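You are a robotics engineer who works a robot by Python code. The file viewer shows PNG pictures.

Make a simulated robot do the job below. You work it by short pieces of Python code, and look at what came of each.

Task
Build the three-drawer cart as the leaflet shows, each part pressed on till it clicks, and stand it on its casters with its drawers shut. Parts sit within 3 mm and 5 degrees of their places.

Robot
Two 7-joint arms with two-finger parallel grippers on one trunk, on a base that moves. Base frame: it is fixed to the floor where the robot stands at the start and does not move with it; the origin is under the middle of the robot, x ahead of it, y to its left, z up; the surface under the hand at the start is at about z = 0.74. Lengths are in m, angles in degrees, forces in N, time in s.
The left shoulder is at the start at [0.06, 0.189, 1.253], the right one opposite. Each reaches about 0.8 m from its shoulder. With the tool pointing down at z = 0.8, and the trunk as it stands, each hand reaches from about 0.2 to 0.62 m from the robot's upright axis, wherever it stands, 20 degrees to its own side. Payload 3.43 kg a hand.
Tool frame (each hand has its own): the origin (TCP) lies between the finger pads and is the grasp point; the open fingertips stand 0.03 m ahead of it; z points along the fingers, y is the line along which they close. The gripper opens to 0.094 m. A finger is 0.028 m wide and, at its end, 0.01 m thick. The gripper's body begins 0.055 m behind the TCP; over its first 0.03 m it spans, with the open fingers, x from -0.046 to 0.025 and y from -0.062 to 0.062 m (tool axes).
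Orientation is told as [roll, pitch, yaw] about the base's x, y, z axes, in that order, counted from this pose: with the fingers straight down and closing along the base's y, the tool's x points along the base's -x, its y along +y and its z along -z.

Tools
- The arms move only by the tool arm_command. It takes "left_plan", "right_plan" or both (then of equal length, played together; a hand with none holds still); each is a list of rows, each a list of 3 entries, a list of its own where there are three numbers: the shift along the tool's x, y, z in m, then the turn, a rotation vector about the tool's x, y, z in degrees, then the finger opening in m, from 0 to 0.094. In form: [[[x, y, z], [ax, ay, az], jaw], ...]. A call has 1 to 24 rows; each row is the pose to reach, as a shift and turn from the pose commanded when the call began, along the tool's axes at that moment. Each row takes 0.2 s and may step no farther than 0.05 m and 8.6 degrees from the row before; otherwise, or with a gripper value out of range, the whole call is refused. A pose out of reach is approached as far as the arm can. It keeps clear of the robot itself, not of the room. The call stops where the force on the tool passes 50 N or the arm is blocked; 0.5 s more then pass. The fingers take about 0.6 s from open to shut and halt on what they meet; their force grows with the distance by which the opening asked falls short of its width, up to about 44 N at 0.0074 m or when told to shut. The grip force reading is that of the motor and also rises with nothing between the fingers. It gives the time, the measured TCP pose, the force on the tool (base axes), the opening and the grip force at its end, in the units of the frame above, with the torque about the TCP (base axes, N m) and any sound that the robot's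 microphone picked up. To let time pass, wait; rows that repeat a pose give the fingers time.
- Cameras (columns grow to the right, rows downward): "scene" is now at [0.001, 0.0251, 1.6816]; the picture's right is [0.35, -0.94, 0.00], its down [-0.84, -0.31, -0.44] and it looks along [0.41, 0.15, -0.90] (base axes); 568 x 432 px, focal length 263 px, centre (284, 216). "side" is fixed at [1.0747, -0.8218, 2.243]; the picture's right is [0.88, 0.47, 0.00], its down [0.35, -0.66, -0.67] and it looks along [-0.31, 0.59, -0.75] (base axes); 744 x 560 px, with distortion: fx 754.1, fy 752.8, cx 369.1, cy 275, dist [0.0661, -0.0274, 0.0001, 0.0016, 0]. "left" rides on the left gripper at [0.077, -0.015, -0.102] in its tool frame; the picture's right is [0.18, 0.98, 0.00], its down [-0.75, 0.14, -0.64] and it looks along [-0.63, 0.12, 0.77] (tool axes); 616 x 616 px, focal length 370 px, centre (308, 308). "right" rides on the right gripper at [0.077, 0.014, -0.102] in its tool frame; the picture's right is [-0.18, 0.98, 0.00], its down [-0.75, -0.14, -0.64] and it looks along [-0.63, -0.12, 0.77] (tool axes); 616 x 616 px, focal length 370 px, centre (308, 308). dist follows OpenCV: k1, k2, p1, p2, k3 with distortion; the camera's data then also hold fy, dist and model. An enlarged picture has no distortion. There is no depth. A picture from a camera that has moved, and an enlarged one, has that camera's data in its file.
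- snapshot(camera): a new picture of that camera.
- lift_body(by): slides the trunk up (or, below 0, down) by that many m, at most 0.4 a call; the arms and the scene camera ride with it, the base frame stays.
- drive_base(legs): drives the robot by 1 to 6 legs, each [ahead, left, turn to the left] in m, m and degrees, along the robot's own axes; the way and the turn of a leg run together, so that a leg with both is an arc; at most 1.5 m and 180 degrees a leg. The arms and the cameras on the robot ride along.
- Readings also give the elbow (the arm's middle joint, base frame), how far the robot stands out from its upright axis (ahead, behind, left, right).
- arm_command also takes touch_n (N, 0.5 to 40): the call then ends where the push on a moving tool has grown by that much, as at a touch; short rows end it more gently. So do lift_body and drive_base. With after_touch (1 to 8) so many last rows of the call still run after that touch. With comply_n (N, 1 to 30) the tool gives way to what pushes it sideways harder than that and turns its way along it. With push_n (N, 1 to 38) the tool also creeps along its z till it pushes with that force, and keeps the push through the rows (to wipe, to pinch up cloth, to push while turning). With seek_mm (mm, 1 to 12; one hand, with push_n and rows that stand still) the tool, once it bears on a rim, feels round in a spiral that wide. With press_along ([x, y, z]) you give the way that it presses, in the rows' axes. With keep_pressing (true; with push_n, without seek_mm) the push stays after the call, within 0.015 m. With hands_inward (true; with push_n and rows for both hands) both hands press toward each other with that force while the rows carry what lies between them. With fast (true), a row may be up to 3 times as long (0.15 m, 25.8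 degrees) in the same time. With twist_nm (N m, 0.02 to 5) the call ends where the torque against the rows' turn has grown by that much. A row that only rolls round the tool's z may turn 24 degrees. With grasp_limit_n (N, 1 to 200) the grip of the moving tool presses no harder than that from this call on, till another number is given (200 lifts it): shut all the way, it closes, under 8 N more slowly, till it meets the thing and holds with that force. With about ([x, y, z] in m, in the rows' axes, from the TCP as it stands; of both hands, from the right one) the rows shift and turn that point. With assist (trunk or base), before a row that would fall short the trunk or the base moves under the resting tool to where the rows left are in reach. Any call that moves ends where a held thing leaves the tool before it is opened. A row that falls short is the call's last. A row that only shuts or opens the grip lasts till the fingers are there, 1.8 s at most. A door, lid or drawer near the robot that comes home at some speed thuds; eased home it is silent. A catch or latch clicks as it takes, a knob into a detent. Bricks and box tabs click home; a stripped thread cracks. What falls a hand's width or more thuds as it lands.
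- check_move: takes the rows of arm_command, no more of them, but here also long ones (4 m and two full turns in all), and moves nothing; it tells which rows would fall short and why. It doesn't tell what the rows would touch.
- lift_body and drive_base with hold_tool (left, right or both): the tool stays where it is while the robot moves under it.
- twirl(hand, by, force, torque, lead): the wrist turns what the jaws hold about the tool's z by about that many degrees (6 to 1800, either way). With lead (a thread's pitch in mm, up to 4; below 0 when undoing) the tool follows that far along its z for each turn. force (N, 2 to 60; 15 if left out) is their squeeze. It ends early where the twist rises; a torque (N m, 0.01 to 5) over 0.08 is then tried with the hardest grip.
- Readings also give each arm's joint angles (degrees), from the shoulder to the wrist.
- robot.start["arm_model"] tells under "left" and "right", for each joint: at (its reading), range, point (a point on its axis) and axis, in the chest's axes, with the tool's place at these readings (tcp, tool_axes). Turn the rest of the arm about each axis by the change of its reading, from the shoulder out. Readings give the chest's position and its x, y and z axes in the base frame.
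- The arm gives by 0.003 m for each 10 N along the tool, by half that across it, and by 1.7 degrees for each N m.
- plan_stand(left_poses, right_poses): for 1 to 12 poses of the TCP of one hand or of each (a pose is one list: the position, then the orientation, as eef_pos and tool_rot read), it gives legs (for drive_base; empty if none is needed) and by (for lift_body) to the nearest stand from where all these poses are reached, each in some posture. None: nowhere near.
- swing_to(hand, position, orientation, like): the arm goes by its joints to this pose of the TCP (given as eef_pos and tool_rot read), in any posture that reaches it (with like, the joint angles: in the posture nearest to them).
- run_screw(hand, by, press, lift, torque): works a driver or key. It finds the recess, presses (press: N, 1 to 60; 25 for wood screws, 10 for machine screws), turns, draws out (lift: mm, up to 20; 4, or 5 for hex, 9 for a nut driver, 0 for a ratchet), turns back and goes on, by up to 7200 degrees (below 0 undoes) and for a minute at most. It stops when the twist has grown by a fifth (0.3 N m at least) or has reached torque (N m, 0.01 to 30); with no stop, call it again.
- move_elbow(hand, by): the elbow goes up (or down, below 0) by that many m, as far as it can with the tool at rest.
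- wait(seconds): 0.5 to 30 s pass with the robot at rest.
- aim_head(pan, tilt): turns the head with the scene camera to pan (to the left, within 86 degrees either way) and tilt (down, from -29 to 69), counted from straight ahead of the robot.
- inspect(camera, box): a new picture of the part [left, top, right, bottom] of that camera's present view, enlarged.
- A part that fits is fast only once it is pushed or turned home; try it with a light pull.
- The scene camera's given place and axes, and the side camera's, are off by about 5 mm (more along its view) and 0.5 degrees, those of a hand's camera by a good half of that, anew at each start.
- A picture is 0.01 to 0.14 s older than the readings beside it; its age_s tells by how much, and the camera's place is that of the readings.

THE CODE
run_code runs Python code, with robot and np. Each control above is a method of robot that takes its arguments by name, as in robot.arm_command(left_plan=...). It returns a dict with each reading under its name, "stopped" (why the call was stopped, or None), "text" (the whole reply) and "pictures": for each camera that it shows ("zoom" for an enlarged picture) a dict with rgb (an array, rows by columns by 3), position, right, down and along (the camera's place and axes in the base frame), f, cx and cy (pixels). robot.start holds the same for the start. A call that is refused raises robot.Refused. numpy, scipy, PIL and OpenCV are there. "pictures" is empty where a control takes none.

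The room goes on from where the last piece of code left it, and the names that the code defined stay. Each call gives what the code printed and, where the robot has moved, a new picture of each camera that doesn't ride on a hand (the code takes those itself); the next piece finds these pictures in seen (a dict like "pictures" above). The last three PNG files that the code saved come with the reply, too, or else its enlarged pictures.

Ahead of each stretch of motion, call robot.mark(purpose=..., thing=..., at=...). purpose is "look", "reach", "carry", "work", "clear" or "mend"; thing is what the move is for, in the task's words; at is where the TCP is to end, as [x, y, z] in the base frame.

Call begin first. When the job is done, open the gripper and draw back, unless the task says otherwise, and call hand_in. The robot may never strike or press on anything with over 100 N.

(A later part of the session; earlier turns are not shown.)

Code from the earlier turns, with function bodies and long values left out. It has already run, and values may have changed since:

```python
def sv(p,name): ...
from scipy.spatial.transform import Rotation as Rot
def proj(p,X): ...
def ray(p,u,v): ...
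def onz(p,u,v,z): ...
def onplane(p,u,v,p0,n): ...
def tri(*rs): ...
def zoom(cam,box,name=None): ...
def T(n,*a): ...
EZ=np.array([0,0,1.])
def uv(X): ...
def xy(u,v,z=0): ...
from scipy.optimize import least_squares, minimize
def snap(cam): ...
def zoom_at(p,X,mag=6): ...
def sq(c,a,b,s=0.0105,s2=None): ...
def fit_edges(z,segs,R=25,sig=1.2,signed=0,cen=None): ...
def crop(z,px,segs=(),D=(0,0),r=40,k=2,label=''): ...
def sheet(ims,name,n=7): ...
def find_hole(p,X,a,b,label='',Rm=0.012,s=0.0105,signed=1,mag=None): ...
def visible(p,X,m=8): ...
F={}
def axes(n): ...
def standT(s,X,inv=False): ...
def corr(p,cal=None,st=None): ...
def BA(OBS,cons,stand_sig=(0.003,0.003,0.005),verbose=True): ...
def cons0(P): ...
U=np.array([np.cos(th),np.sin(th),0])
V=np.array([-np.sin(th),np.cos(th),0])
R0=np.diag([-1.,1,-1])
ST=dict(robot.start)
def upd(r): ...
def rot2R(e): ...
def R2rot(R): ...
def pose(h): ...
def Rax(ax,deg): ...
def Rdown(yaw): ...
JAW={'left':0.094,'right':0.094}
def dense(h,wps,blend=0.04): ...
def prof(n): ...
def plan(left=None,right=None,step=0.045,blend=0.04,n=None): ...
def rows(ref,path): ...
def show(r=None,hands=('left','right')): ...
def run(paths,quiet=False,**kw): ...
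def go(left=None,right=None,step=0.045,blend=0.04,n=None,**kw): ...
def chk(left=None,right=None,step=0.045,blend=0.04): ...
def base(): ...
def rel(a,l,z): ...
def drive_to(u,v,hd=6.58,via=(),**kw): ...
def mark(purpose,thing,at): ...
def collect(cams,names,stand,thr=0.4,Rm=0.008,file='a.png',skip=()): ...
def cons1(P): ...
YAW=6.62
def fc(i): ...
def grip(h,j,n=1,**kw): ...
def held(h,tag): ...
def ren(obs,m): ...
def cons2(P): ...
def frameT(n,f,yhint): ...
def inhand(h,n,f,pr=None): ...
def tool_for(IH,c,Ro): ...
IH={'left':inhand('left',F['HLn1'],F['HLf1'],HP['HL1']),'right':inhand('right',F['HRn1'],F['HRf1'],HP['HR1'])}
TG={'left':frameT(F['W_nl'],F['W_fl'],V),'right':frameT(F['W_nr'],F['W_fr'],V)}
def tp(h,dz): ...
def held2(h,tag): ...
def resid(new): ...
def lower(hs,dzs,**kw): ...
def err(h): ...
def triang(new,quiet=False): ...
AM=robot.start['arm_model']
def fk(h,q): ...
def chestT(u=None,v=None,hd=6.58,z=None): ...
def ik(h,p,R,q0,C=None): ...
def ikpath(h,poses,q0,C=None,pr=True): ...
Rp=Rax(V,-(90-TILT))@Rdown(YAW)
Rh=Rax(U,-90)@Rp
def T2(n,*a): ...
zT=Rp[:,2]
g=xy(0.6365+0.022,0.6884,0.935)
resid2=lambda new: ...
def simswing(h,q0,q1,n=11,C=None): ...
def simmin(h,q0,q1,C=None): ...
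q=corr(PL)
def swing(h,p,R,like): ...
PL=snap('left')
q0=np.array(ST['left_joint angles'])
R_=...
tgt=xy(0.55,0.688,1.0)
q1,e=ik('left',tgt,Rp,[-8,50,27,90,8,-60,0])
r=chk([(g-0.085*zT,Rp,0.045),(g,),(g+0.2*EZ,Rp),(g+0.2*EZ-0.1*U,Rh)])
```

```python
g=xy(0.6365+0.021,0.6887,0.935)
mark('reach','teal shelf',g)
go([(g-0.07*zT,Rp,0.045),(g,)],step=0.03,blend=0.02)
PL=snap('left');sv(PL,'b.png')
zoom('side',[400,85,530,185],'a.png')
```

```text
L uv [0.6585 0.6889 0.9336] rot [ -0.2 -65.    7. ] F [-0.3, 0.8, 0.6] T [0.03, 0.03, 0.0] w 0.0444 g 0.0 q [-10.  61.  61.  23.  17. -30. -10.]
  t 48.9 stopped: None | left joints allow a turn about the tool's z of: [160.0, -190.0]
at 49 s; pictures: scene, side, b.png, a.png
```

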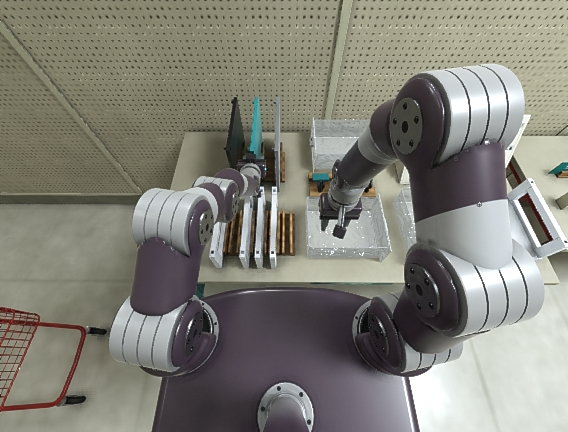

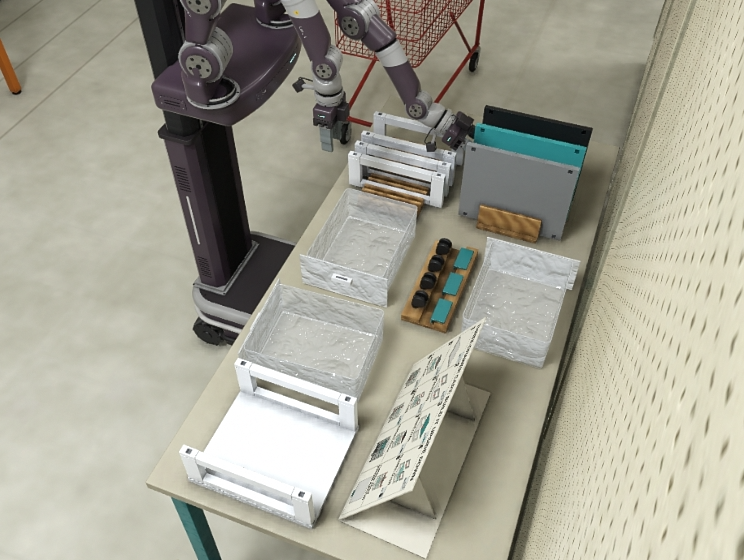

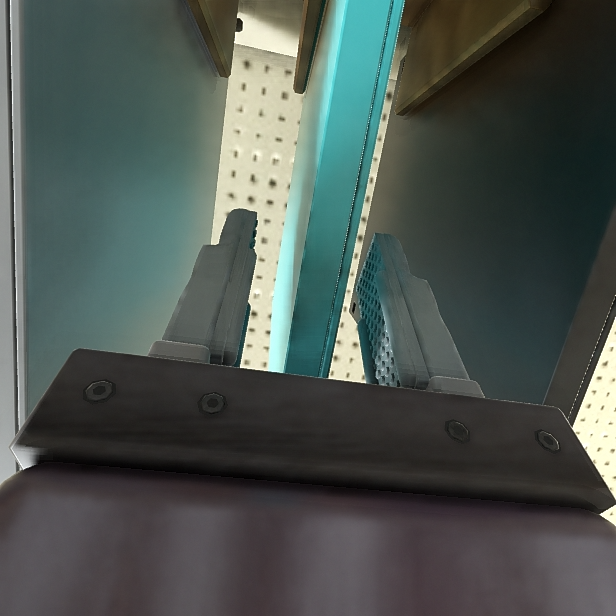

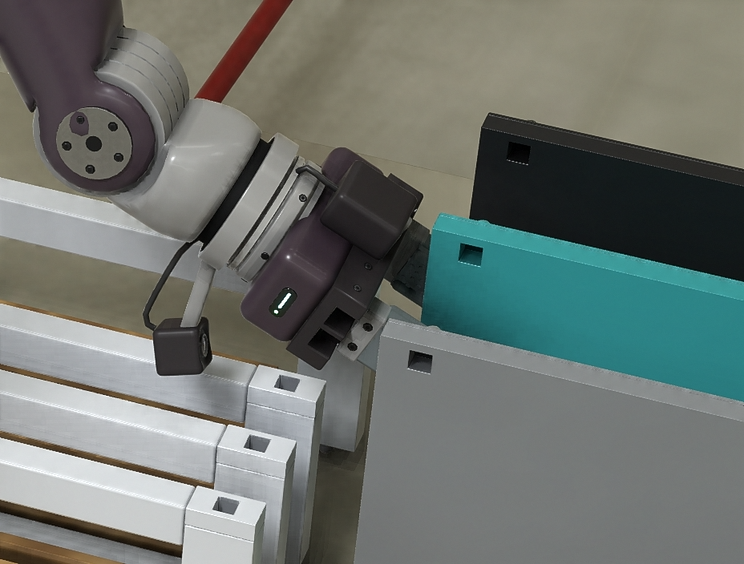

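```python
grip('left',0.0)
pg,Rg=pose('left')
mark('carry','teal shelf',g+0.14*EZ)
go([(pg+0.14*EZ,Rg)],step=0.035)
zoom('side',[400,40,620,220],'a.png')
p,R=pose('left')
SH={'a':F['T_tn'],'b':F['T_tf'],'c':F['T_tn']-0.23*EZ,'d':F['T_tf']-0.23*EZ}
SHI={k:Rg.T@(X-pg) for k,X in SH.items()}
for k in SHI: F['T_'+k]=p+R@SHI[k]
new=collect(['side','scene'],['T_a','T_b'],0,file='b.png'); resid2(new);
```

```text
L uv [0.6586 0.689  0.9333] rot [ -0.2 -64.8   6.3] F [-0.5, 0.0, 0.8] T [0.02, -0.14, 0.03] w 0.018 g 44.1 q [ -9.  61.  61.  22.  16. -30. -10.]
  t 49.5 stopped: None | left joints allow a turn about the tool's z of: [160.0, -190.0]
L uv [0.6578 0.6856 1.0752] rot [ -0.4 -64.8   6.5] F [-0.2, 0.5, -2.8] T [-0.04, 0.32, -0.02] w 0.0181 g 43.8 q [-10.  30.  69.  39.  21. -23. -15.]
  t 51.3 stopped: None | left joints allow a turn about the tool's z of: [160.0, -210.0]
T_a side [ 1.3  0.1 -0.4]
T_b side [ 1.2 -2.1 -2.1]
at 51 s; pictures: scene, side, a.png, b.png
```

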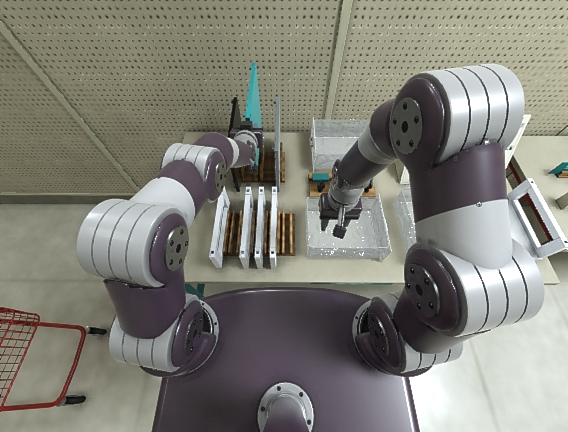

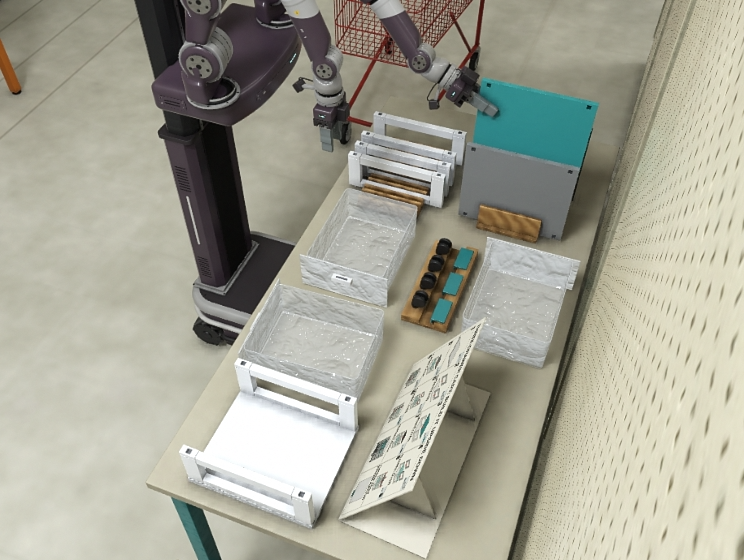

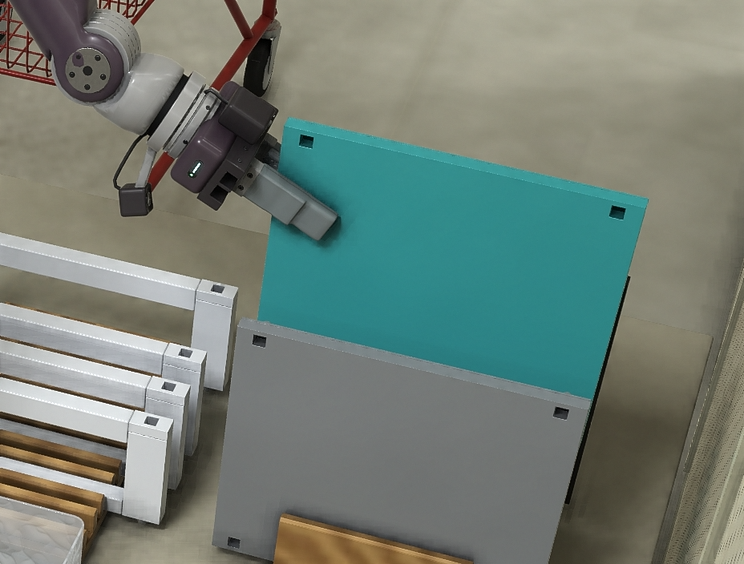

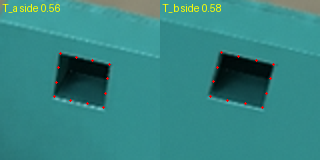

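```python
def shelfpts(SHI):
    a,b,c,d=[SHI[k] for k in 'abcd']; cen=(a+b+c+d)/4; e1=(b-a)/0.25; e2=(a-c)/0.23
    return np.array([cen+e1*x+e2*y for x in np.linspace(-.144,.144,7) for y in np.linspace(-.125,.125,15)])
def boxdist(X,lo,hi): 
    d=np.maximum(np.maximum(np.array(lo)-X,X-np.array(hi)),0); return np.linalg.norm(d,axis=1).min()
UVm=np.stack([U,V,EZ],1)
def clear(path,pts,boxes):
    return {n:round(min(boxdist((p+pts@R.T)@UVm,*b) for p,R,j in path),3) for n,b in boxes.items()}
BOX={'grey':([0.6365,0.596,0.74],[0.925,0.625,1.003]),'black':([0.6365,0.766,0.74],[0.925,0.795,1.003]),'frames':([0.298,0.6,0.74],[0.585,0.825,0.865])}
W=[(xy(0.56,0.688,1.17),Rp),(xy(0.52,0.70,1.185),Rax(U,-35)@Rp),(xy(0.49,0.68,1.13),Rh)]
Pn=plan(W); print(clear(Pn['left'],shelfpts(SHI),BOX))
chk(W)
def ik2(h,p,R,q0,C=None,w3=0.0):
    c,Rc=C or chestT(); pl=Rc.T@(p-c); Rl=Rc.T@R; lim=np.array(AM[h]['range'])
    q0=np.clip(np.array(q0,float),lim[:,0]+.5,lim[:,1]-.5)
    def f(q):
        a,B,_=fk(h,q); return np.r_[(a-pl)*1000,Rot.from_matrix(B.T@Rl).as_rotvec()*300,(q-q0)*0.005]
    s=least_squares(f,q0,bounds=(lim[:,0],lim[:,1]),max_nfev=60)
    return s.x,float(np.linalg.norm(s.fun[:6]))
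def ikrows(h,path,q0=None,C=None,every=1):
    q0=ST[h+'_joint angles'] if q0 is None else q0
    for i,w in enumerate(path):
        q0,e=ik2(h,w[0],w[1],q0,C)
        if i%every==0 or i==len(path)-1: print(i,np.round(q0),round(e,1))
    return q0
ikrows('left',Pn['left'],every=2);
```

```text
{'grey': np.float64(0.013), 'black': np.float64(0.085), 'frames': np.float64(0.057)}
17 rows: every row is in reach
0 [-10.  26.  71.  41.  20. -24. -15.] 0.0
2 [-11.   2.  78.  59.  23. -25. -16.] 0.0
4 [-10. -14.  84.  68.  12. -23.   0.] 0.0
6 [ -5. -18.  84.  74. -11. -27.  33.] 0.0
8 [ -1. -17.  81.  81. -24. -37.  56.] 0.0
10 [  1. -14.  83.  81. -29. -48.  70.] 0.0
12 [  2.  -9.  86.  79. -30. -60.  82.] 0.0
14 [  2.  -3.  89.  75. -29. -71.  93.] 0.0
16 [  2.   0.  91.  73. -28. -76.  98.] 0.0
at 51 s; pictures: scene, side
```

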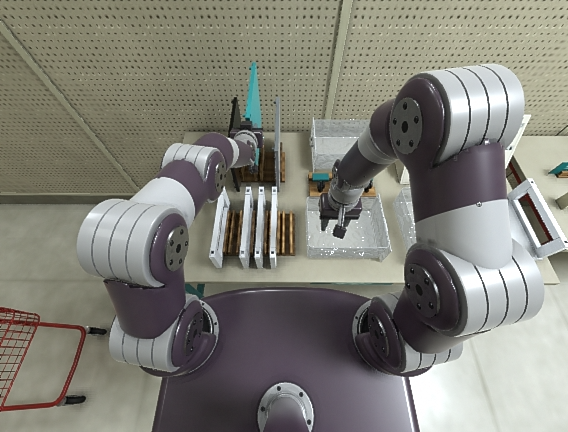

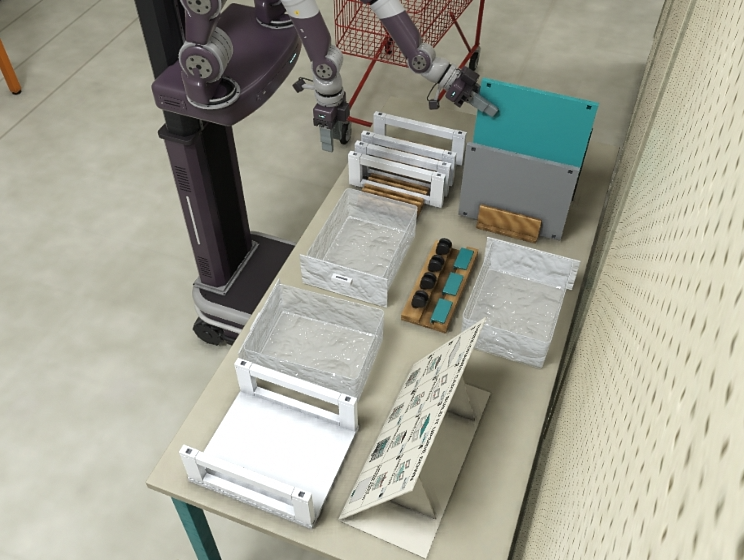

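```python
W=[(xy(0.57,0.70,1.18),Rp),(xy(0.53,0.725,1.195),Rax(U,-38)@Rp),(xy(0.50,0.68,1.12),Rh)]
Pn=plan(W,step=0.04); cl=clear(Pn['left'],shelfpts(SHI),BOX); print(cl)
rc=chk(W)
if min(cl.values())>0.03 and 'every row' in rc['text']:
    mark('carry','teal shelf',xy(0.361,-0.205,0.874))
    r=run(Pn)
    if not r['stopped']: drive_to(-0.16,-0.275)
```

```text
{'grey': np.float64(0.027), 'black': np.float64(0.075), 'frames': np.float64(0.058)}
17 rows: every row is in reach
at 51 s; pictures: scene, side
```

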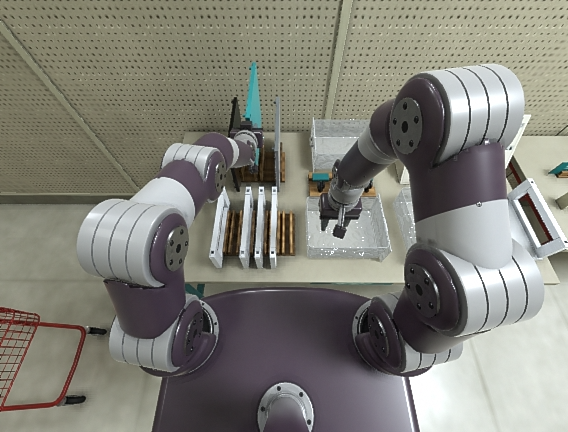

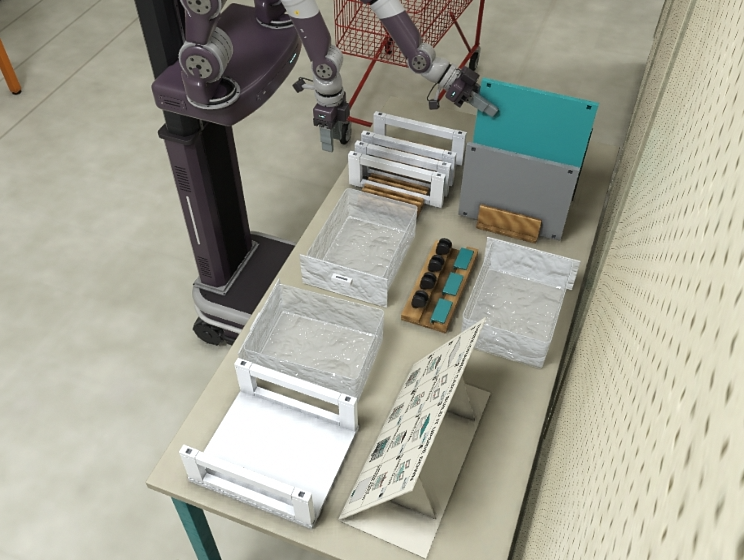

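```python
W=[(xy(0.58,0.70,1.19),Rp),(xy(0.54,0.735,1.20),Rax(U,-40)@Rp),(xy(0.50,0.68,1.12),Rh)]
Pn=plan(W,step=0.04); cl=clear(Pn['left'],shelfpts(SHI),BOX); print(cl)
rc=chk(W)
if min(cl.values())>0.025 and 'every row' in rc['text']:
    mark('carry','teal shelf',xy(0.361,-0.205,0.874))
    r=run(Pn)
    if not r['stopped']: drive_to(-0.16,-0.275)
```

```text
{'grey': np.float64(0.035), 'black': np.float64(0.075), 'frames': np.float64(0.059)}
17 rows: every row is in reach
L uv [0.5017 0.681  1.1196] rot [-89.8  -0.2  71.5] F [-1.1, 0.3, -3.8] T [0.13, 0.3, -0.01] w 0.0181 g 43.8 q [  1.   7.  85.  73. -28. -77.  96.]
  t 56.1 stopped: None | left joints allow a turn about the tool's z of: [270.0, -80.0]
legs [[-0.137 -0.845 -0.12 ]] -> base uv [-0.162  -0.2821  0.    ] 6.6
L uv [ 0.3613 -0.1754  1.1199] rot [-90.2  -0.2  71.2] F [0.9, -0.3, -2.2] T [0.15, 0.3, 0.01] w 0.0181 g 43.4 q [  2.   8.  86.  72. -28. -78.  96.]
R uv [ 0.1849 -0.4144  1.0611] rot [0.3 0.  6.4] F [0.0, -0.5, 0.6] T [0.02, 0.02, 0.01] w 0.042 g 0.0 q [-11.   9.  35. 114.   1.  21.  10.]
  t 61.3 stopped: None |
at 61 s; pictures: scene, side
```

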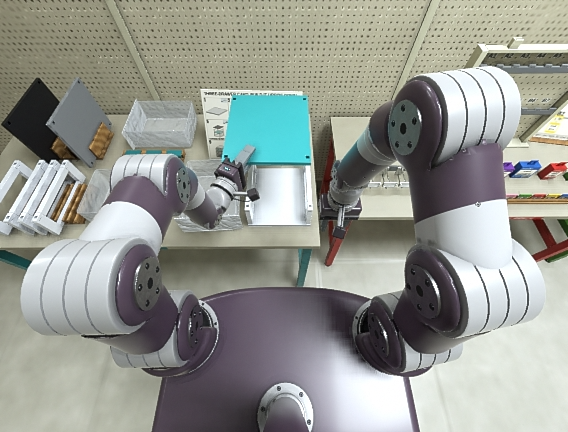

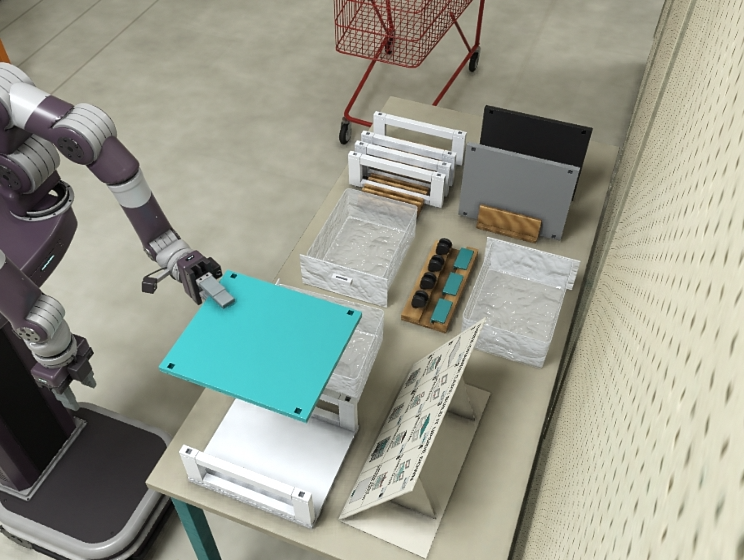

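```python
RECT={'nl':np.array([-.125,.115,0]),'fl':np.array([.125,.115,0]),'nr':np.array([-.125,-.115,0]),'fr':np.array([.125,-.115,0])}
def fit_rect(obs,pre,c0,Ro0,flat=False,zfix=None):
    def f(x):
        c=c0+x[:3]; Ro=Rot.from_rotvec(x[3:]).as_matrix()@Ro0; r=[]
        for o in obs:
            if not o['name'].startswith(pre): continue
            q=corr(o['pic']); X=c+Ro@RECT[o['name'][-2:]]; r+=list((proj(q,X)[0]-o['px'])/q['f']*np.linalg.norm(X-q['position'])*1000)
        if flat: r+=list(Ro[:2,2]*1e4)
        if zfix is not None: r.append((c[2]-zfix)*3e3)
        return np.r_[r,x[:3]*5,x[3:]*1]
    s=least_squares(f,np.zeros(6),x_scale=1e-3,loss='soft_l1',f_scale=0.6); c=c0+s.x[:3]; Ro=Rot.from_rotvec(s.x[3:]).as_matrix()@Ro0
    print(pre,'centre',uv(c),'rot',np.round(Rot.from_matrix(UVm.T@Ro).as_rotvec()*57.3,2),'n',(len(s.fun)-6)//2,'max res mm',np.abs(s.fun[:-6]).max().round(2)); return c,Ro
def setrect(pre,c,Ro):
    for k,x in RECT.items(): F[pre+k]=c+Ro@x
    return [pre+k for k in RECT]
p,R=pose('left')
cS=p+R@sum(SHI.values())/4
new=collect(['scene','side'],setrect('S_',cS,UVm),0,Rm=0.012,thr=0.36)
cS,RS=fit_rect(new,'S_',cS,UVm)
print(triang(new).keys())
cA=(F['A1Ln']+F['A1Lf']+F['A1Rn']+F['A1Rf'])/4
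new2=collect(['scene','side','right'],setrect('A_',cA,UVm),0,file='b.png')
cA,RA=fit_rect(new2,'A_',cA,UVm,flat=True)
print('shelf in hand',R.T@(cS-p))
PL=snap('left');sv(PL,'c.png')
```

```text
S_ centre [ 0.4837 -0.2336  1.1271] rot [ 0.25  0.06 -0.49] n 8 max res mm 0.3
S_fl [ 0.6096 -0.1197  1.1274] ['scene', 'side'] [0.1 0.1]
S_fr [ 0.6076 -0.3496  1.1265] ['scene', 'side'] [0.1 0.1]
S_nl [ 0.3598 -0.1176  1.1277] ['scene', 'side'] [0.3 0.3]
S_nr [ 0.3579 -0.3475  1.1266] ['scene', 'side'] [0.2 0.2]
dict_keys(['S_fl', 'S_fr', 'S_nl', 'S_nr'])
A_ centre [ 0.4833 -0.262   0.8662] rot [ 0.    0.   -0.32] n 6 max res mm 0.37
shelf in hand [ 0.0001 -0.0067  0.1356]
at 61 s; pictures: a.png, b.png, c.png
```

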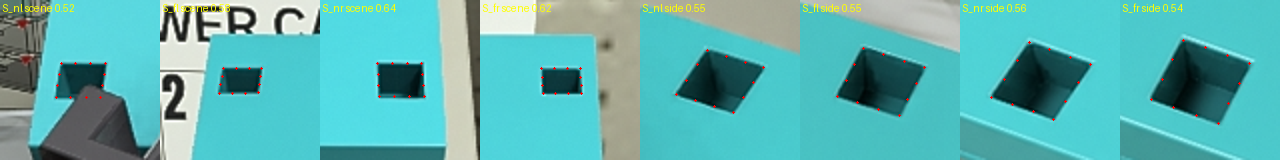

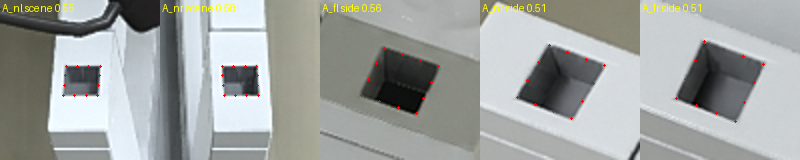

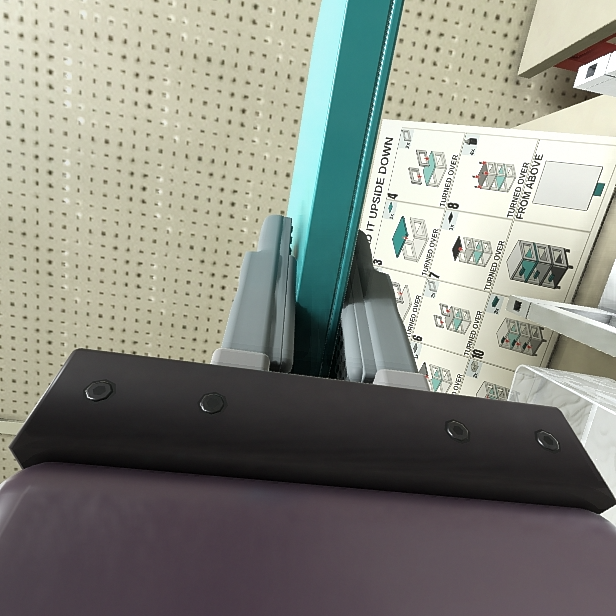

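```python
ST_H=0.014
def set_inhand(h,c,Ro):
    p,R=pose(h); IH[h]=(R.T@(c-p),R.T@Ro)
set_inhand('left',cS,RS)
def tp(h,dz): return tool_for(IH[h],TG[h][0]+dz*EZ,TG[h][1])
TG['left']=(cA+ST_H*EZ,RA)
chk([tp('left',0.12),tp('left',0.018)])
mark('carry','teal shelf',tp('left',0)[0])
go([tp('left',0.12),tp('left',0.018)],step=0.04)
def see_shelf(cams=('scene','side')):
    p,R=pose('left'); c=p+R@IH['left'][0]; Ro=R@IH['left'][1]
    new=collect(cams,setrect('S_',c,Ro),0,Rm=0.008,thr=0.38)
    c,Ro=fit_rect(new,'S_',c,Ro); set_inhand('left',c,Ro)
    print('shelf - target mm',np.round(uv(c-TG['left'][0])*1000,1),'deg',np.round(uv(Rot.from_matrix(Ro@TG['left'][1].T).as_rotvec())*57.3,2)); return c,Ro
see_shelf()
zoom('side',[160,330,380,520],'b.png');
```

```text
8 rows: every row is in reach
L uv [ 0.3608 -0.2048  0.8901] rot [-90.   -0.2  71.1] F [0.7, 0.1, -2.7] T [0.13, 0.31, -0.02] w 0.0181 g 43.8 q [ -5.  74.  69.  32. -21. -86.  91.]
  t 63.3 stopped: None | left joints allow a turn about the tool's z of: [260.0, -80.0]
S_ centre [ 0.4827 -0.2626  0.8968] rot [ 0.25  0.09 -0.49] n 8 max res mm 0.17
shelf - target mm [-0.6 -0.6 16.6] deg [ 0.25  0.08 -0.18]
at 63 s; pictures: scene, side, a.png, b.png
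```

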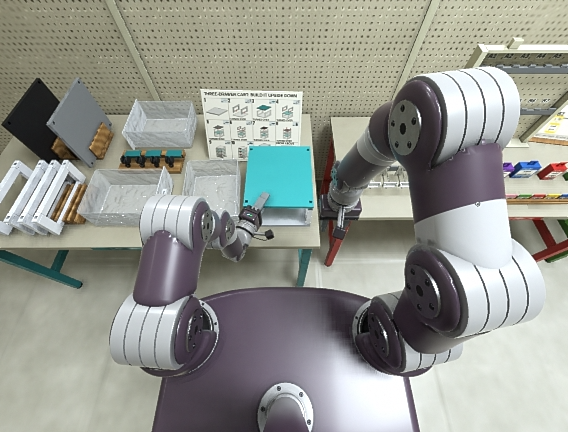

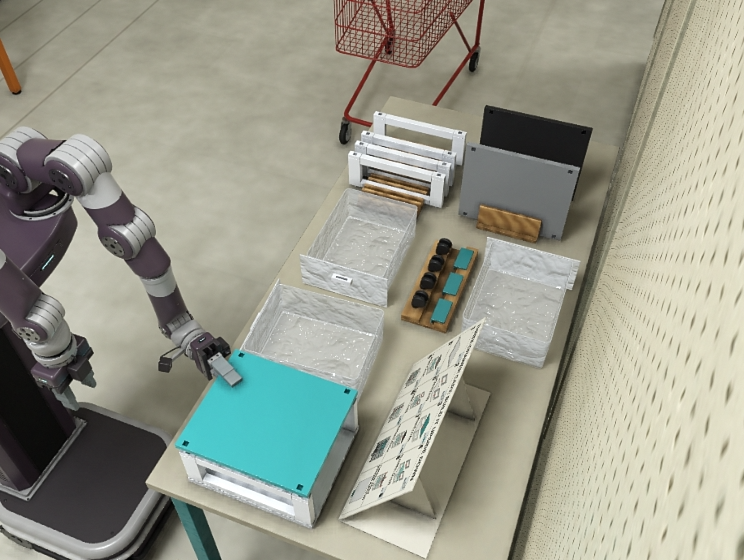

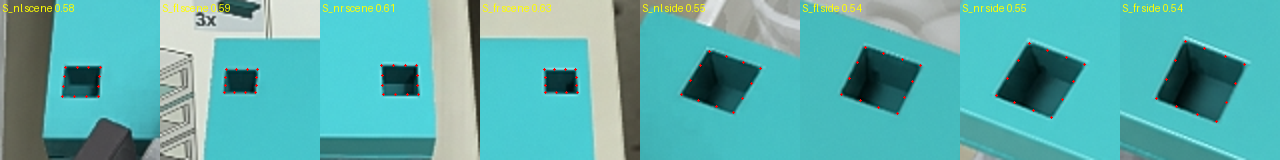

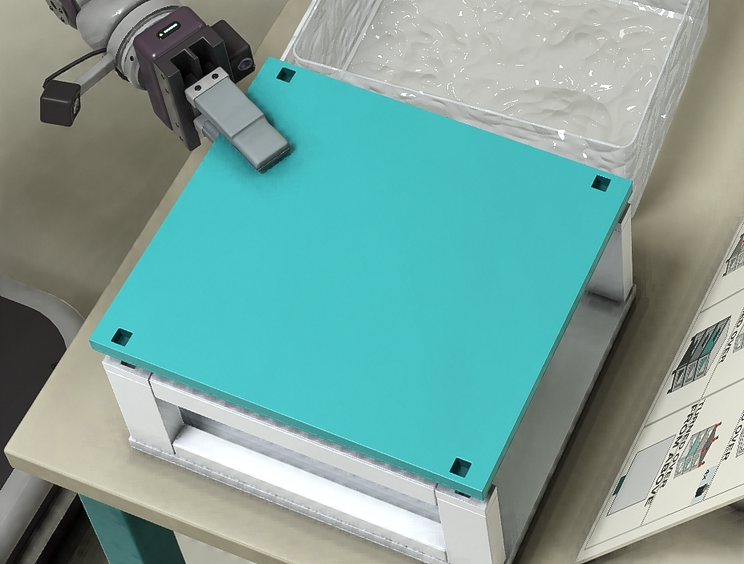

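```python
mark('work','teal shelf',tp('left',0)[0])
r=lower(['left'],[0.013,0.010,0.007,0.004,0.001,-0.001],touch_n=4)
see_shelf()
zoom('side',[160,330,380,520],'b.png');
```

```text
L uv [ 0.3632 -0.2049  0.8731] rot [-90.8   0.1  71.4] F [-0.8, -0.3, 0.4] T [0.12, 0.09, -0.08] w 0.0181 g 44.1 q [ -5.  80.  65.  29. -20. -86.  92.]
  t 65.3 stopped: stopped in row 6 (left hand): the force on the tool changed by as much as was asked; the commanded pose now lies on the row's line, as far along as the tool got | left joints allow a turn about the tool's z of: [260.0, -80.0] | stopped in row 6 (left hand): the force on the tool changed by as much as was asked; the commanded pose now lies on the row's line, as far along as the tool got
S_ centre [ 0.4841 -0.262   0.882 ] rot [-0.23 -0.3  -0.24] n 8 max res mm 0.15
shelf - target mm [0.9 0.  1.8] deg [-0.23 -0.3   0.08]
at 65 s; pictures: scene, side, a.png, b.png
```

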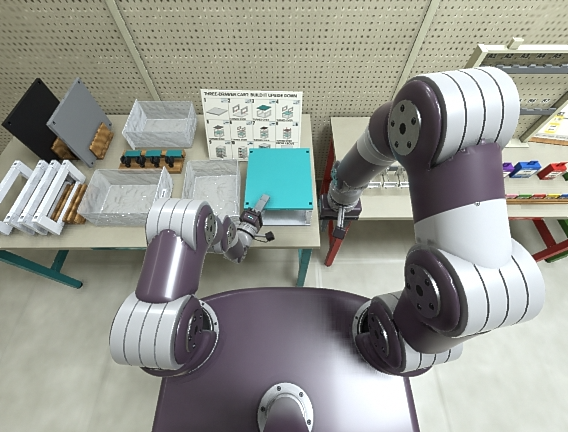

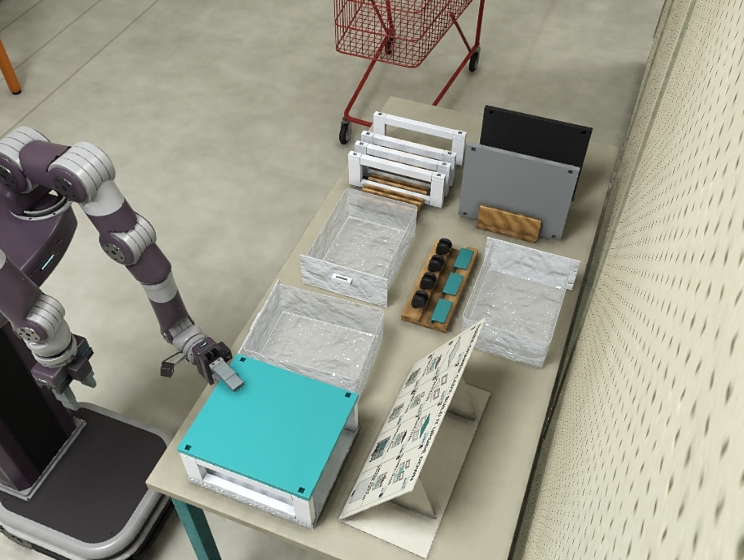

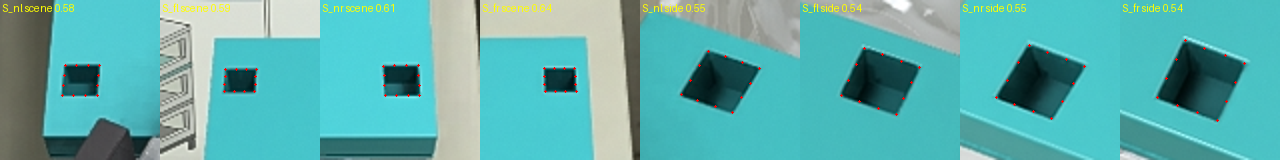

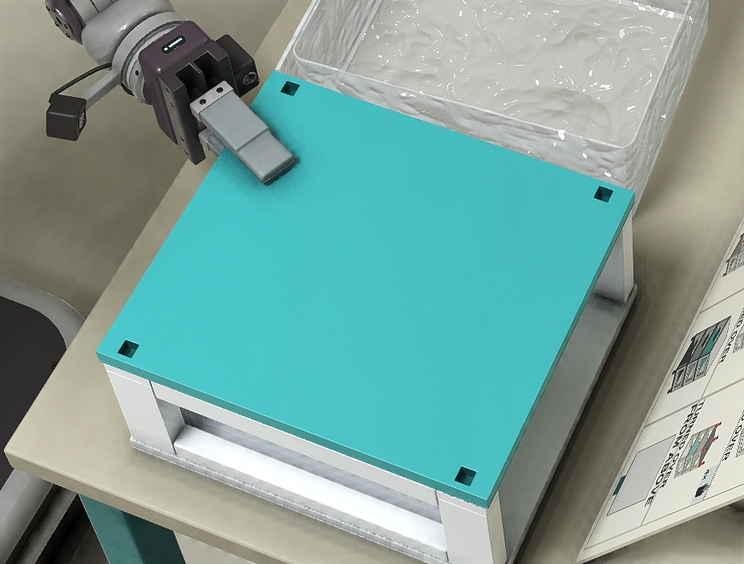

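```python
def shoulder(h):
    c,Rc=chestT(); return c+Rc@np.array(AM[h]['point'][1])
def Rapr(az,pitch,roll): return Rax(EZ,az)@Rax([0,1,0],-pitch)@R0@Rax([0,0,1],roll)
def apr(R,azh=None):
    z=R[:,2]; pitch=np.degrees(np.arccos(np.clip(-z[2],-1,1))); az=np.degrees(np.arctan2(z[1],z[0])) if pitch>2 or azh is None else azh
    M=Rapr(az,pitch,0).T@R; return az,pitch,np.degrees(np.arctan2(M[1,0],M[0,0]))
def azim(h,p): d=p-shoulder(h); return np.degrees(np.arctan2(d[1],d[0]))
def sweep(h,pts,R_a,R_b,ja=None,jb=None,n=30,lo=35,hi=85):
    # tool pitches between R_a and R_b, kept in the arm's plane while it is steeper than lo
    pts=np.array(pts); s=np.r_[0,np.cumsum(np.linalg.norm(np.diff(pts,axis=0),axis=1))]; s/=s[-1]
    A=apr(R_a,azim(h,pts[0])); B=apr(R_b,azim(h,pts[-1])); out=[]
    dA=A[0]-azim(h,pts[0]); dB=B[0]-azim(h,pts[-1]); ja=JAW[h] if ja is None else ja; jb=ja if jb is None else jb
    for t in np.linspace(0,1,n+1)[1:]:
        p=np.array([np.interp(t,s,pts[:,i]) for i in range(3)]); pit=A[1]+t*(B[1]-A[1])
        if A[1]>B[1]: d=dA*np.clip((pit-lo)/max(A[1]-lo,1),0,1)
        else: d=dB*np.clip((pit-lo)/max(B[1]-lo,1),0,1)
        out.append((p,Rapr(azim(h,p)+d,pit,A[2]+t*(B[2]-A[2])),ja+t*(jb-ja)))
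    out[-1]=(pts[-1],R_b,jb); return out
pl,Rl=pose('left')
p1=pl-0.075*Rl[:,2]
WL=[(pl-0.004*Rl[:,2],Rl,0.04),(p1,Rl,0.042)]+sweep('left',[p1,p1+0.08*EZ-0.03*U,rel(0.35,0.10,1.06)],Rl,Rdown(YAW),0.042,lo=45)
cp=cA-0.015*U+0.0158*EZ
Rpr=Rapr(azim('right',cp),25,azim('right',cp)-YAW)
def press_tcp(c,R): return c-0.03*R[:,2]-0.014*R[:,0]*np.sign(-R[2,0])
tr=press_tcp(cp,Rpr)
WR=[(tr+0.10*EZ-0.08*U-0.04*V,Rpr,0.0),(tr+0.05*EZ,),(tr+0.015*EZ,)]
Pn=plan(WL,WR,blend=0.02); print(len(Pn['left']))
ikrows('left',Pn['left'],every=2);ikrows('right',Pn['right']+[(tr-0.01*EZ,Rpr,0)],every=4)
chk(WL,WR,blend=0.02);
```

```text
19
0 [ -3.  80.  67.  29. -22. -87.  92.] 0.0
2 [  2.  71.  79.  37. -26. -93.  85.] 0.0
4 [ -2.  49.  86.  54. -19. -85.  75.] 0.0
6 [ -6.  30.  87.  72. -11. -72.  66.] 0.0
8 [-10.  16.  81.  88.  -3. -56.  58.] 0.0
10 [-13.   7.  73.  99.  -0. -38.  48.] 0.0
12 [-14.   3.  65. 104.  -0. -19.  39.] 0.0
14 [-15.   3.  55. 108.  -5.  -1.  35.] 0.0
16 [-16.   3.  48. 106.   0.  17.  20.] 0.0
18 [-16.   4.  46. 105.   0.  25.  16.] 0.0
0 [-12.  10.  36. 113.   1.  20.  11.] 0.0
4 [-15.  19.  35. 102.   4.  15.  11.] 0.0
8 [-17.  30.  33.  89.   6.  10.  12.] 0.0
12 [-19.  45.  27.  73.   3.  10.  16.] 0.0
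16 [-20.  67.  17.  52.   0.  19.  19.] 0.0
19 [-20.  75.  16.  46.   0.  18.  19.] 0.0
19 rows: every row is in reach
at 65 s; pictures: scene, side
```

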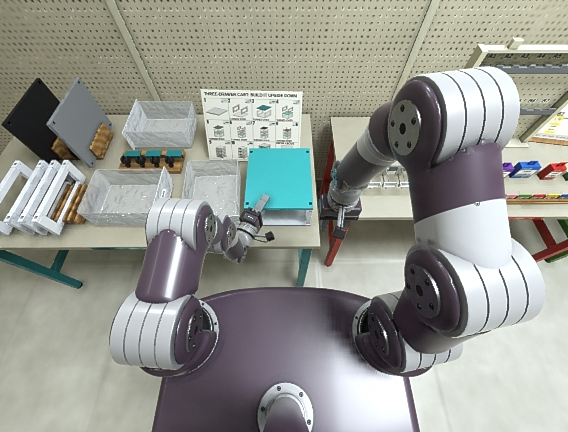

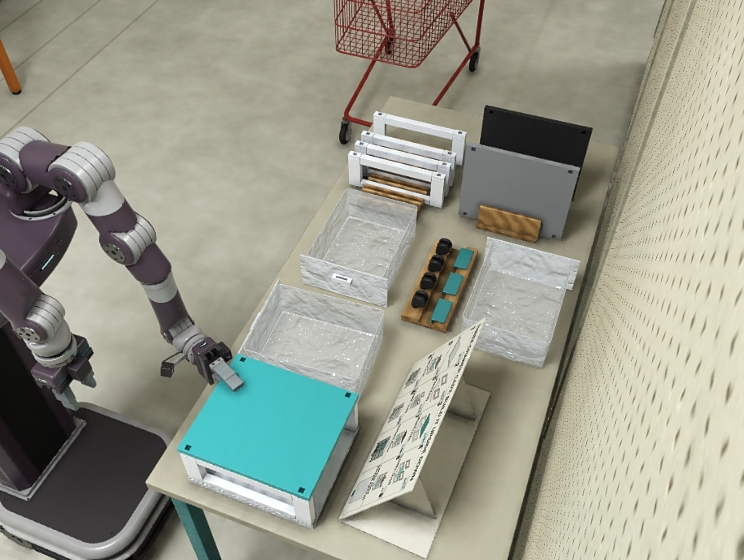

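```python
mark('clear','teal shelf',rel(0.35,0.10,1.06))
grip('left',0.04)
pr,Rr_=pose('right')
WL=[(p1,Rl,0.042)]+WL[2:]
WR=sweep('right',[pr,tr+0.10*EZ-0.10*U-0.05*V,tr+0.05*EZ],Rr_,Rpr,jb=0.0,n=12)+[(tr+0.012*EZ,)]
mark('reach','teal shelf',tr)
r=go(WL,WR,blend=0.02)
if not r['stopped']:
    mark('work','teal shelf',tr-0.002*EZ)
    r=run({'right':[(tr+d*EZ,Rpr,0.0) for d in(0.007,0.002,-0.003,-0.008,-0.013,-0.018)]},touch_n=28)
    print(uv(pose('right')[0]-tr))
    see_shelf()
zoom('side',[160,330,380,520],'b.png');
```

```text
L uv [ 0.3631 -0.2049  0.8731] rot [-90.5   0.1  71.5] F [0.5, -0.2, 0.0] T [0.01, -0.01, 0.02] w 0.0399 g 0.0 q [ -5.  80.  65.  29. -20. -85.  92.]
  t 65.8 stopped: None | left joints allow a turn about the tool's z of: [260.0, -80.0]
L uv [ 0.1857 -0.1828  1.0601] rot [0.  0.1 6.7] F [0.1, 0.1, -0.3] T [-0.02, 0.01, -0.03] w 0.0422 g 0.0 q [-17.   5.  44. 106.  -0.  24.  18.]
R uv [ 0.4684 -0.2696  0.9273] rot [  9.4 -23.4   4.8] F [0.2, -0.5, -0.7] T [0.02, -0.01, 0.02] w 0.0001 g 34.3 q [-20.  68.  21.  47.   2.  18.  18.]
  t 70.8 stopped: None | left joints allow a turn about the tool's z of: [190.0, -150.0] | right joints allow a turn about the tool's z of: [150.0, -190.0]
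R uv [ 0.4719 -0.2628  0.9138] rot [  9.  -23.9   5. ] F [4.0, 0.4, 3.1] T [-0.03, -0.11, 0.01] w 0.0001 g 34.0 q [-20.  72.  20.  44.  -0.  19.  20.]
  t 72.7 stopped: stopped in row 6 (right hand): the force on the tool changed by as much as was asked; the commanded pose now lies on the row's line, as far along as the tool got | right joints allow a turn about the tool's z of: [150.0, -190.0] | heard: snap | stopped in row 6 (right hand): the force on the tool changed by as much as was asked; the commanded pose now lies on the row's line, as far along as the tool got
[ 0.0026  0.0041 -0.0009]
Traceback (most recent call last):
  File "code40", line 13, in <module>
    see_shelf()
    ~~~~~~~~~^^
  File "code37", line 14, in see_shelf
    c,Ro=fit_rect(new,'S_',c,Ro); set_inhand('left',c,Ro)
         ~~~~~~~~^^^^^^^^^^^^^^^
  File "code36", line 13, in fit_rect
    print(pre,'centre',uv(c),'rot',np.round(Rot.from_matrix(UVm.T@Ro).as_rotvec()*57.3,2),'n',(len(s.fun)-6)//2,'max res mm',np.abs(s.fun[:-6]).max().round(2)); return c,Ro
                                                                                                                             ~~~~~~~~~~~~~~~~~~~~~~^^
ValueError: zero-size array to reduction operation maximum which has no identity
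at 73 s; pictures: scene, side, 360_zoom.png, 361_zoom.png, 362_zoom.png
```

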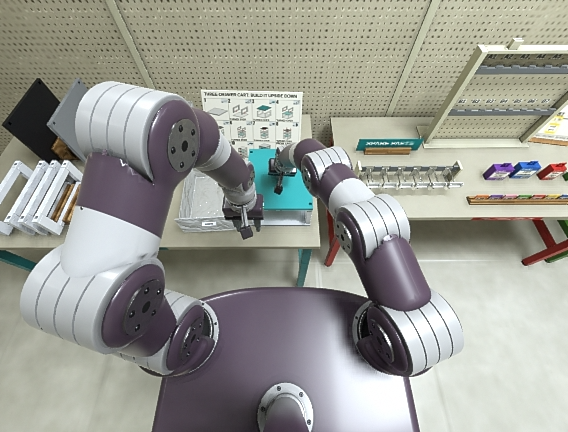

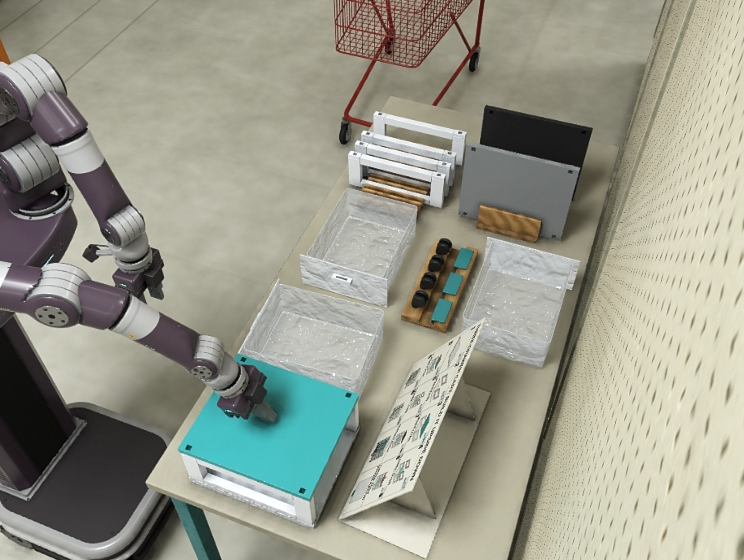

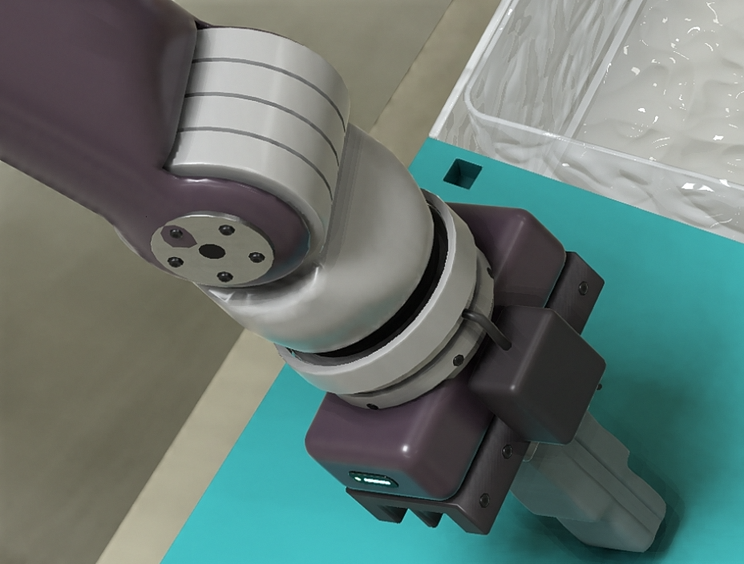

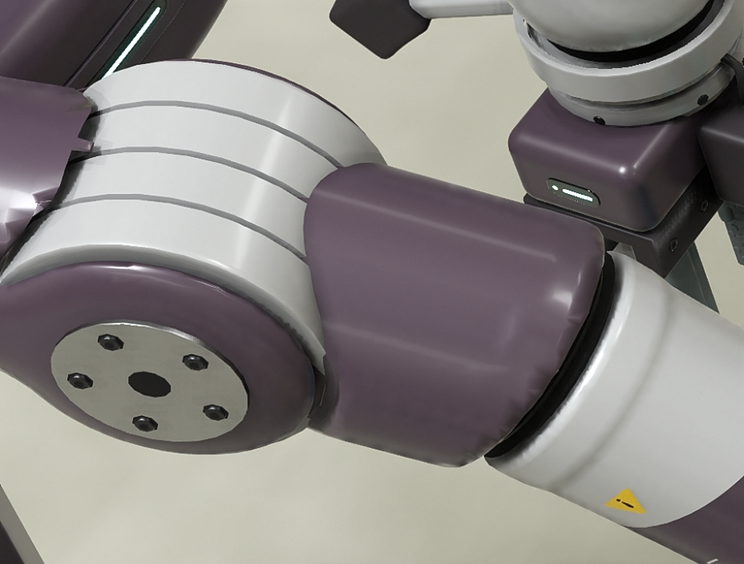

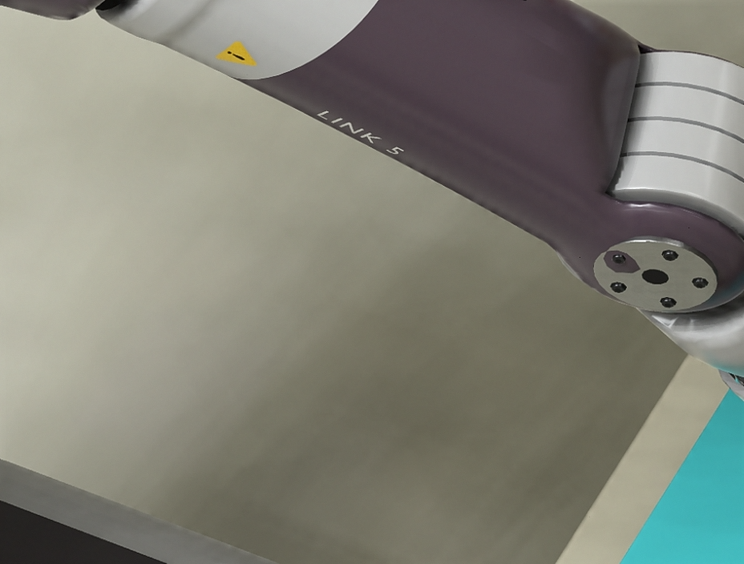

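```python
def see_rect(c,Ro,cams=('scene','side'),pre='S_',thr=0.38,file='a.png',Rm=0.008,**kw):
    new=collect(cams,setrect(pre,c,Ro),0,Rm=Rm,thr=thr,file=file)
    triang(new)
    return fit_rect(new,pre,c,Ro,**kw)
cT,RT=see_rect(*TG['left'])
zoom('side',[170,420,270,510],'b.png');zoom('side',[265,380,375,535],'c.png');
```

```text
S_fl [ 0.6104 -0.1468  0.8806] ['scene', 'side'] [0. 0.]
S_nr [ 0.3596 -0.3756  0.8802] ['scene', 'side'] [0. 0.]
S_ centre [ 0.485  -0.2612  0.8804] rot [-0.01 -0.07 -0.23] n 6 max res mm 0.09
at 73 s; pictures: a.png, b.png, c.png
```

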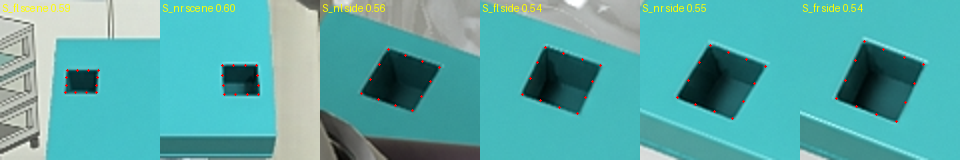

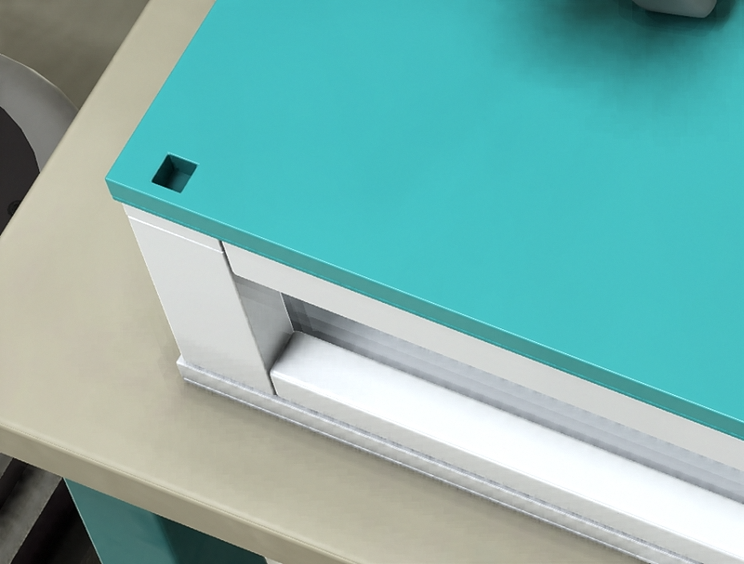

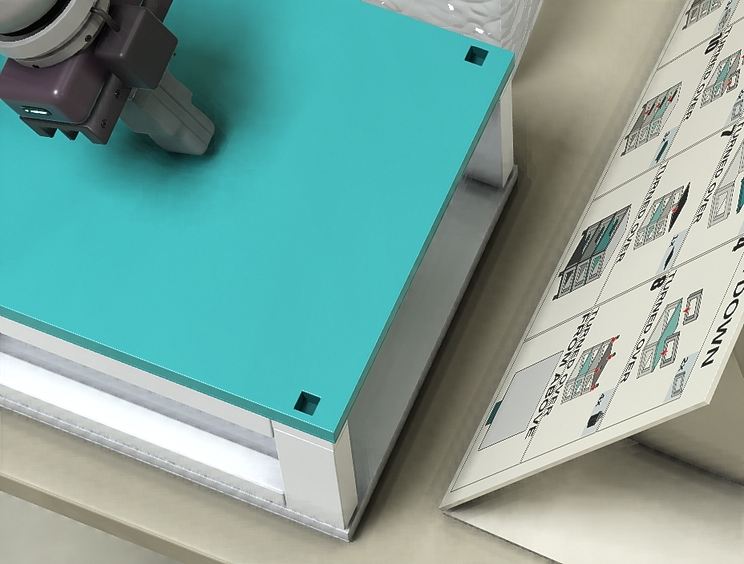

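```python
pr,Rr_=pose('right')
mark('clear','teal shelf',rel(0.35,-0.10,1.06))
WR=[(pr+0.03*EZ,Rr_,0.0)]+sweep('right',[pr+0.03*EZ,pr+0.10*EZ-0.10*U-0.04*V,rel(0.35,-0.10,1.06)],Rr_,Rdown(YAW),0.0,0.042,n=12)
go(None,WR,blend=0.02)
mark('reach','side frames',fc(5)-0.014*EZ)
drive_to(-0.02,0.713)
new=collect(['left','right','scene','side'],['F1n','F1f','F5n','F5f','F2n','F2f','F3n','F3f'],0)
A=triang(new)
for n in A: print(n,np.round(uv(A[n]-F[n])*1000,1))
```

```text
R uv [ 0.1872 -0.3833  1.0609] rot [0.1 0.4 6.3] F [-0.7, 0.4, 0.5] T [0.0, -0.02, 0.0] w 0.0424 g 0.1 q [-17.   8.  40. 108.   0.  24.  17.]
  t 75.7 stopped: None | right joints allow a turn about the tool's z of: [150.0, -190.0]
legs [[ 0.142  0.995 -0.02 ]] -> base uv [-0.0075  0.6854  0.    ] 5.6
L uv [0.3415 0.7788 1.0599] rot [0.  0.1 5.7] F [0.4, 0.6, -0.5] T [0.01, 0.01, 0.0] w 0.0422 g 0.1 q [-17.   5.  44. 106.  -0.  24.  18.]
R uv [0.3387 0.5798 1.0594] rot [0.1 0.5 5.3] F [-0.6, 0.2, 1.0] T [-0.01, 0.01, 0.02] w 0.0424 g 0.0 q [-17.   8.  40. 108.   0.  24.  17.]
  t 81.0 stopped: None | 
F1f [0.5653 0.6126 0.8644] ['left', 'scene', 'side'] [0.8 0.5 0.5]
F1n [0.3151 0.6124 0.8647] ['left', 'right', 'scene', 'side'] [0.7 0.6 0.6 0.8]
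F2f [0.5655 0.6632 0.8641] ['scene', 'side'] [0.2 0.2]
F2n [0.3151 0.6624 0.8646] ['left', 'right', 'scene', 'side'] [0.8 0.6 0.5 0.9]
F3f [0.5655 0.713  0.8641] ['right', 'scene', 'side'] [0.3 0.1 0.3]
F3n [0.3151 0.7123 0.8645] ['left', 'right', 'scene', 'side'] [0.8 0.5 0.4 0.9]
F5f [0.5653 0.8125 0.8644] ['left', 'right', 'side'] [0.5 0.4 0.3]
F5n [0.3152 0.8125 0.8643] ['left', 'scene', 'side'] [0.9 0.5 0.6]
F1f [-0.4 -0.8  0.2]
F1n [-0.6 -0.5  0.5]
F2f [-0.2 -0.1 -0. ]
F2n [-0.6 -0.5  0.4]
F3f [-0.1 -0.2 -0.1]
F3n [-0.5 -0.7  0.4]
F5f [-0.3 -1.   0.2]
F5n [-0.3 -0.7  0.1]
at 81 s; pictures: scene, side, a.png
```

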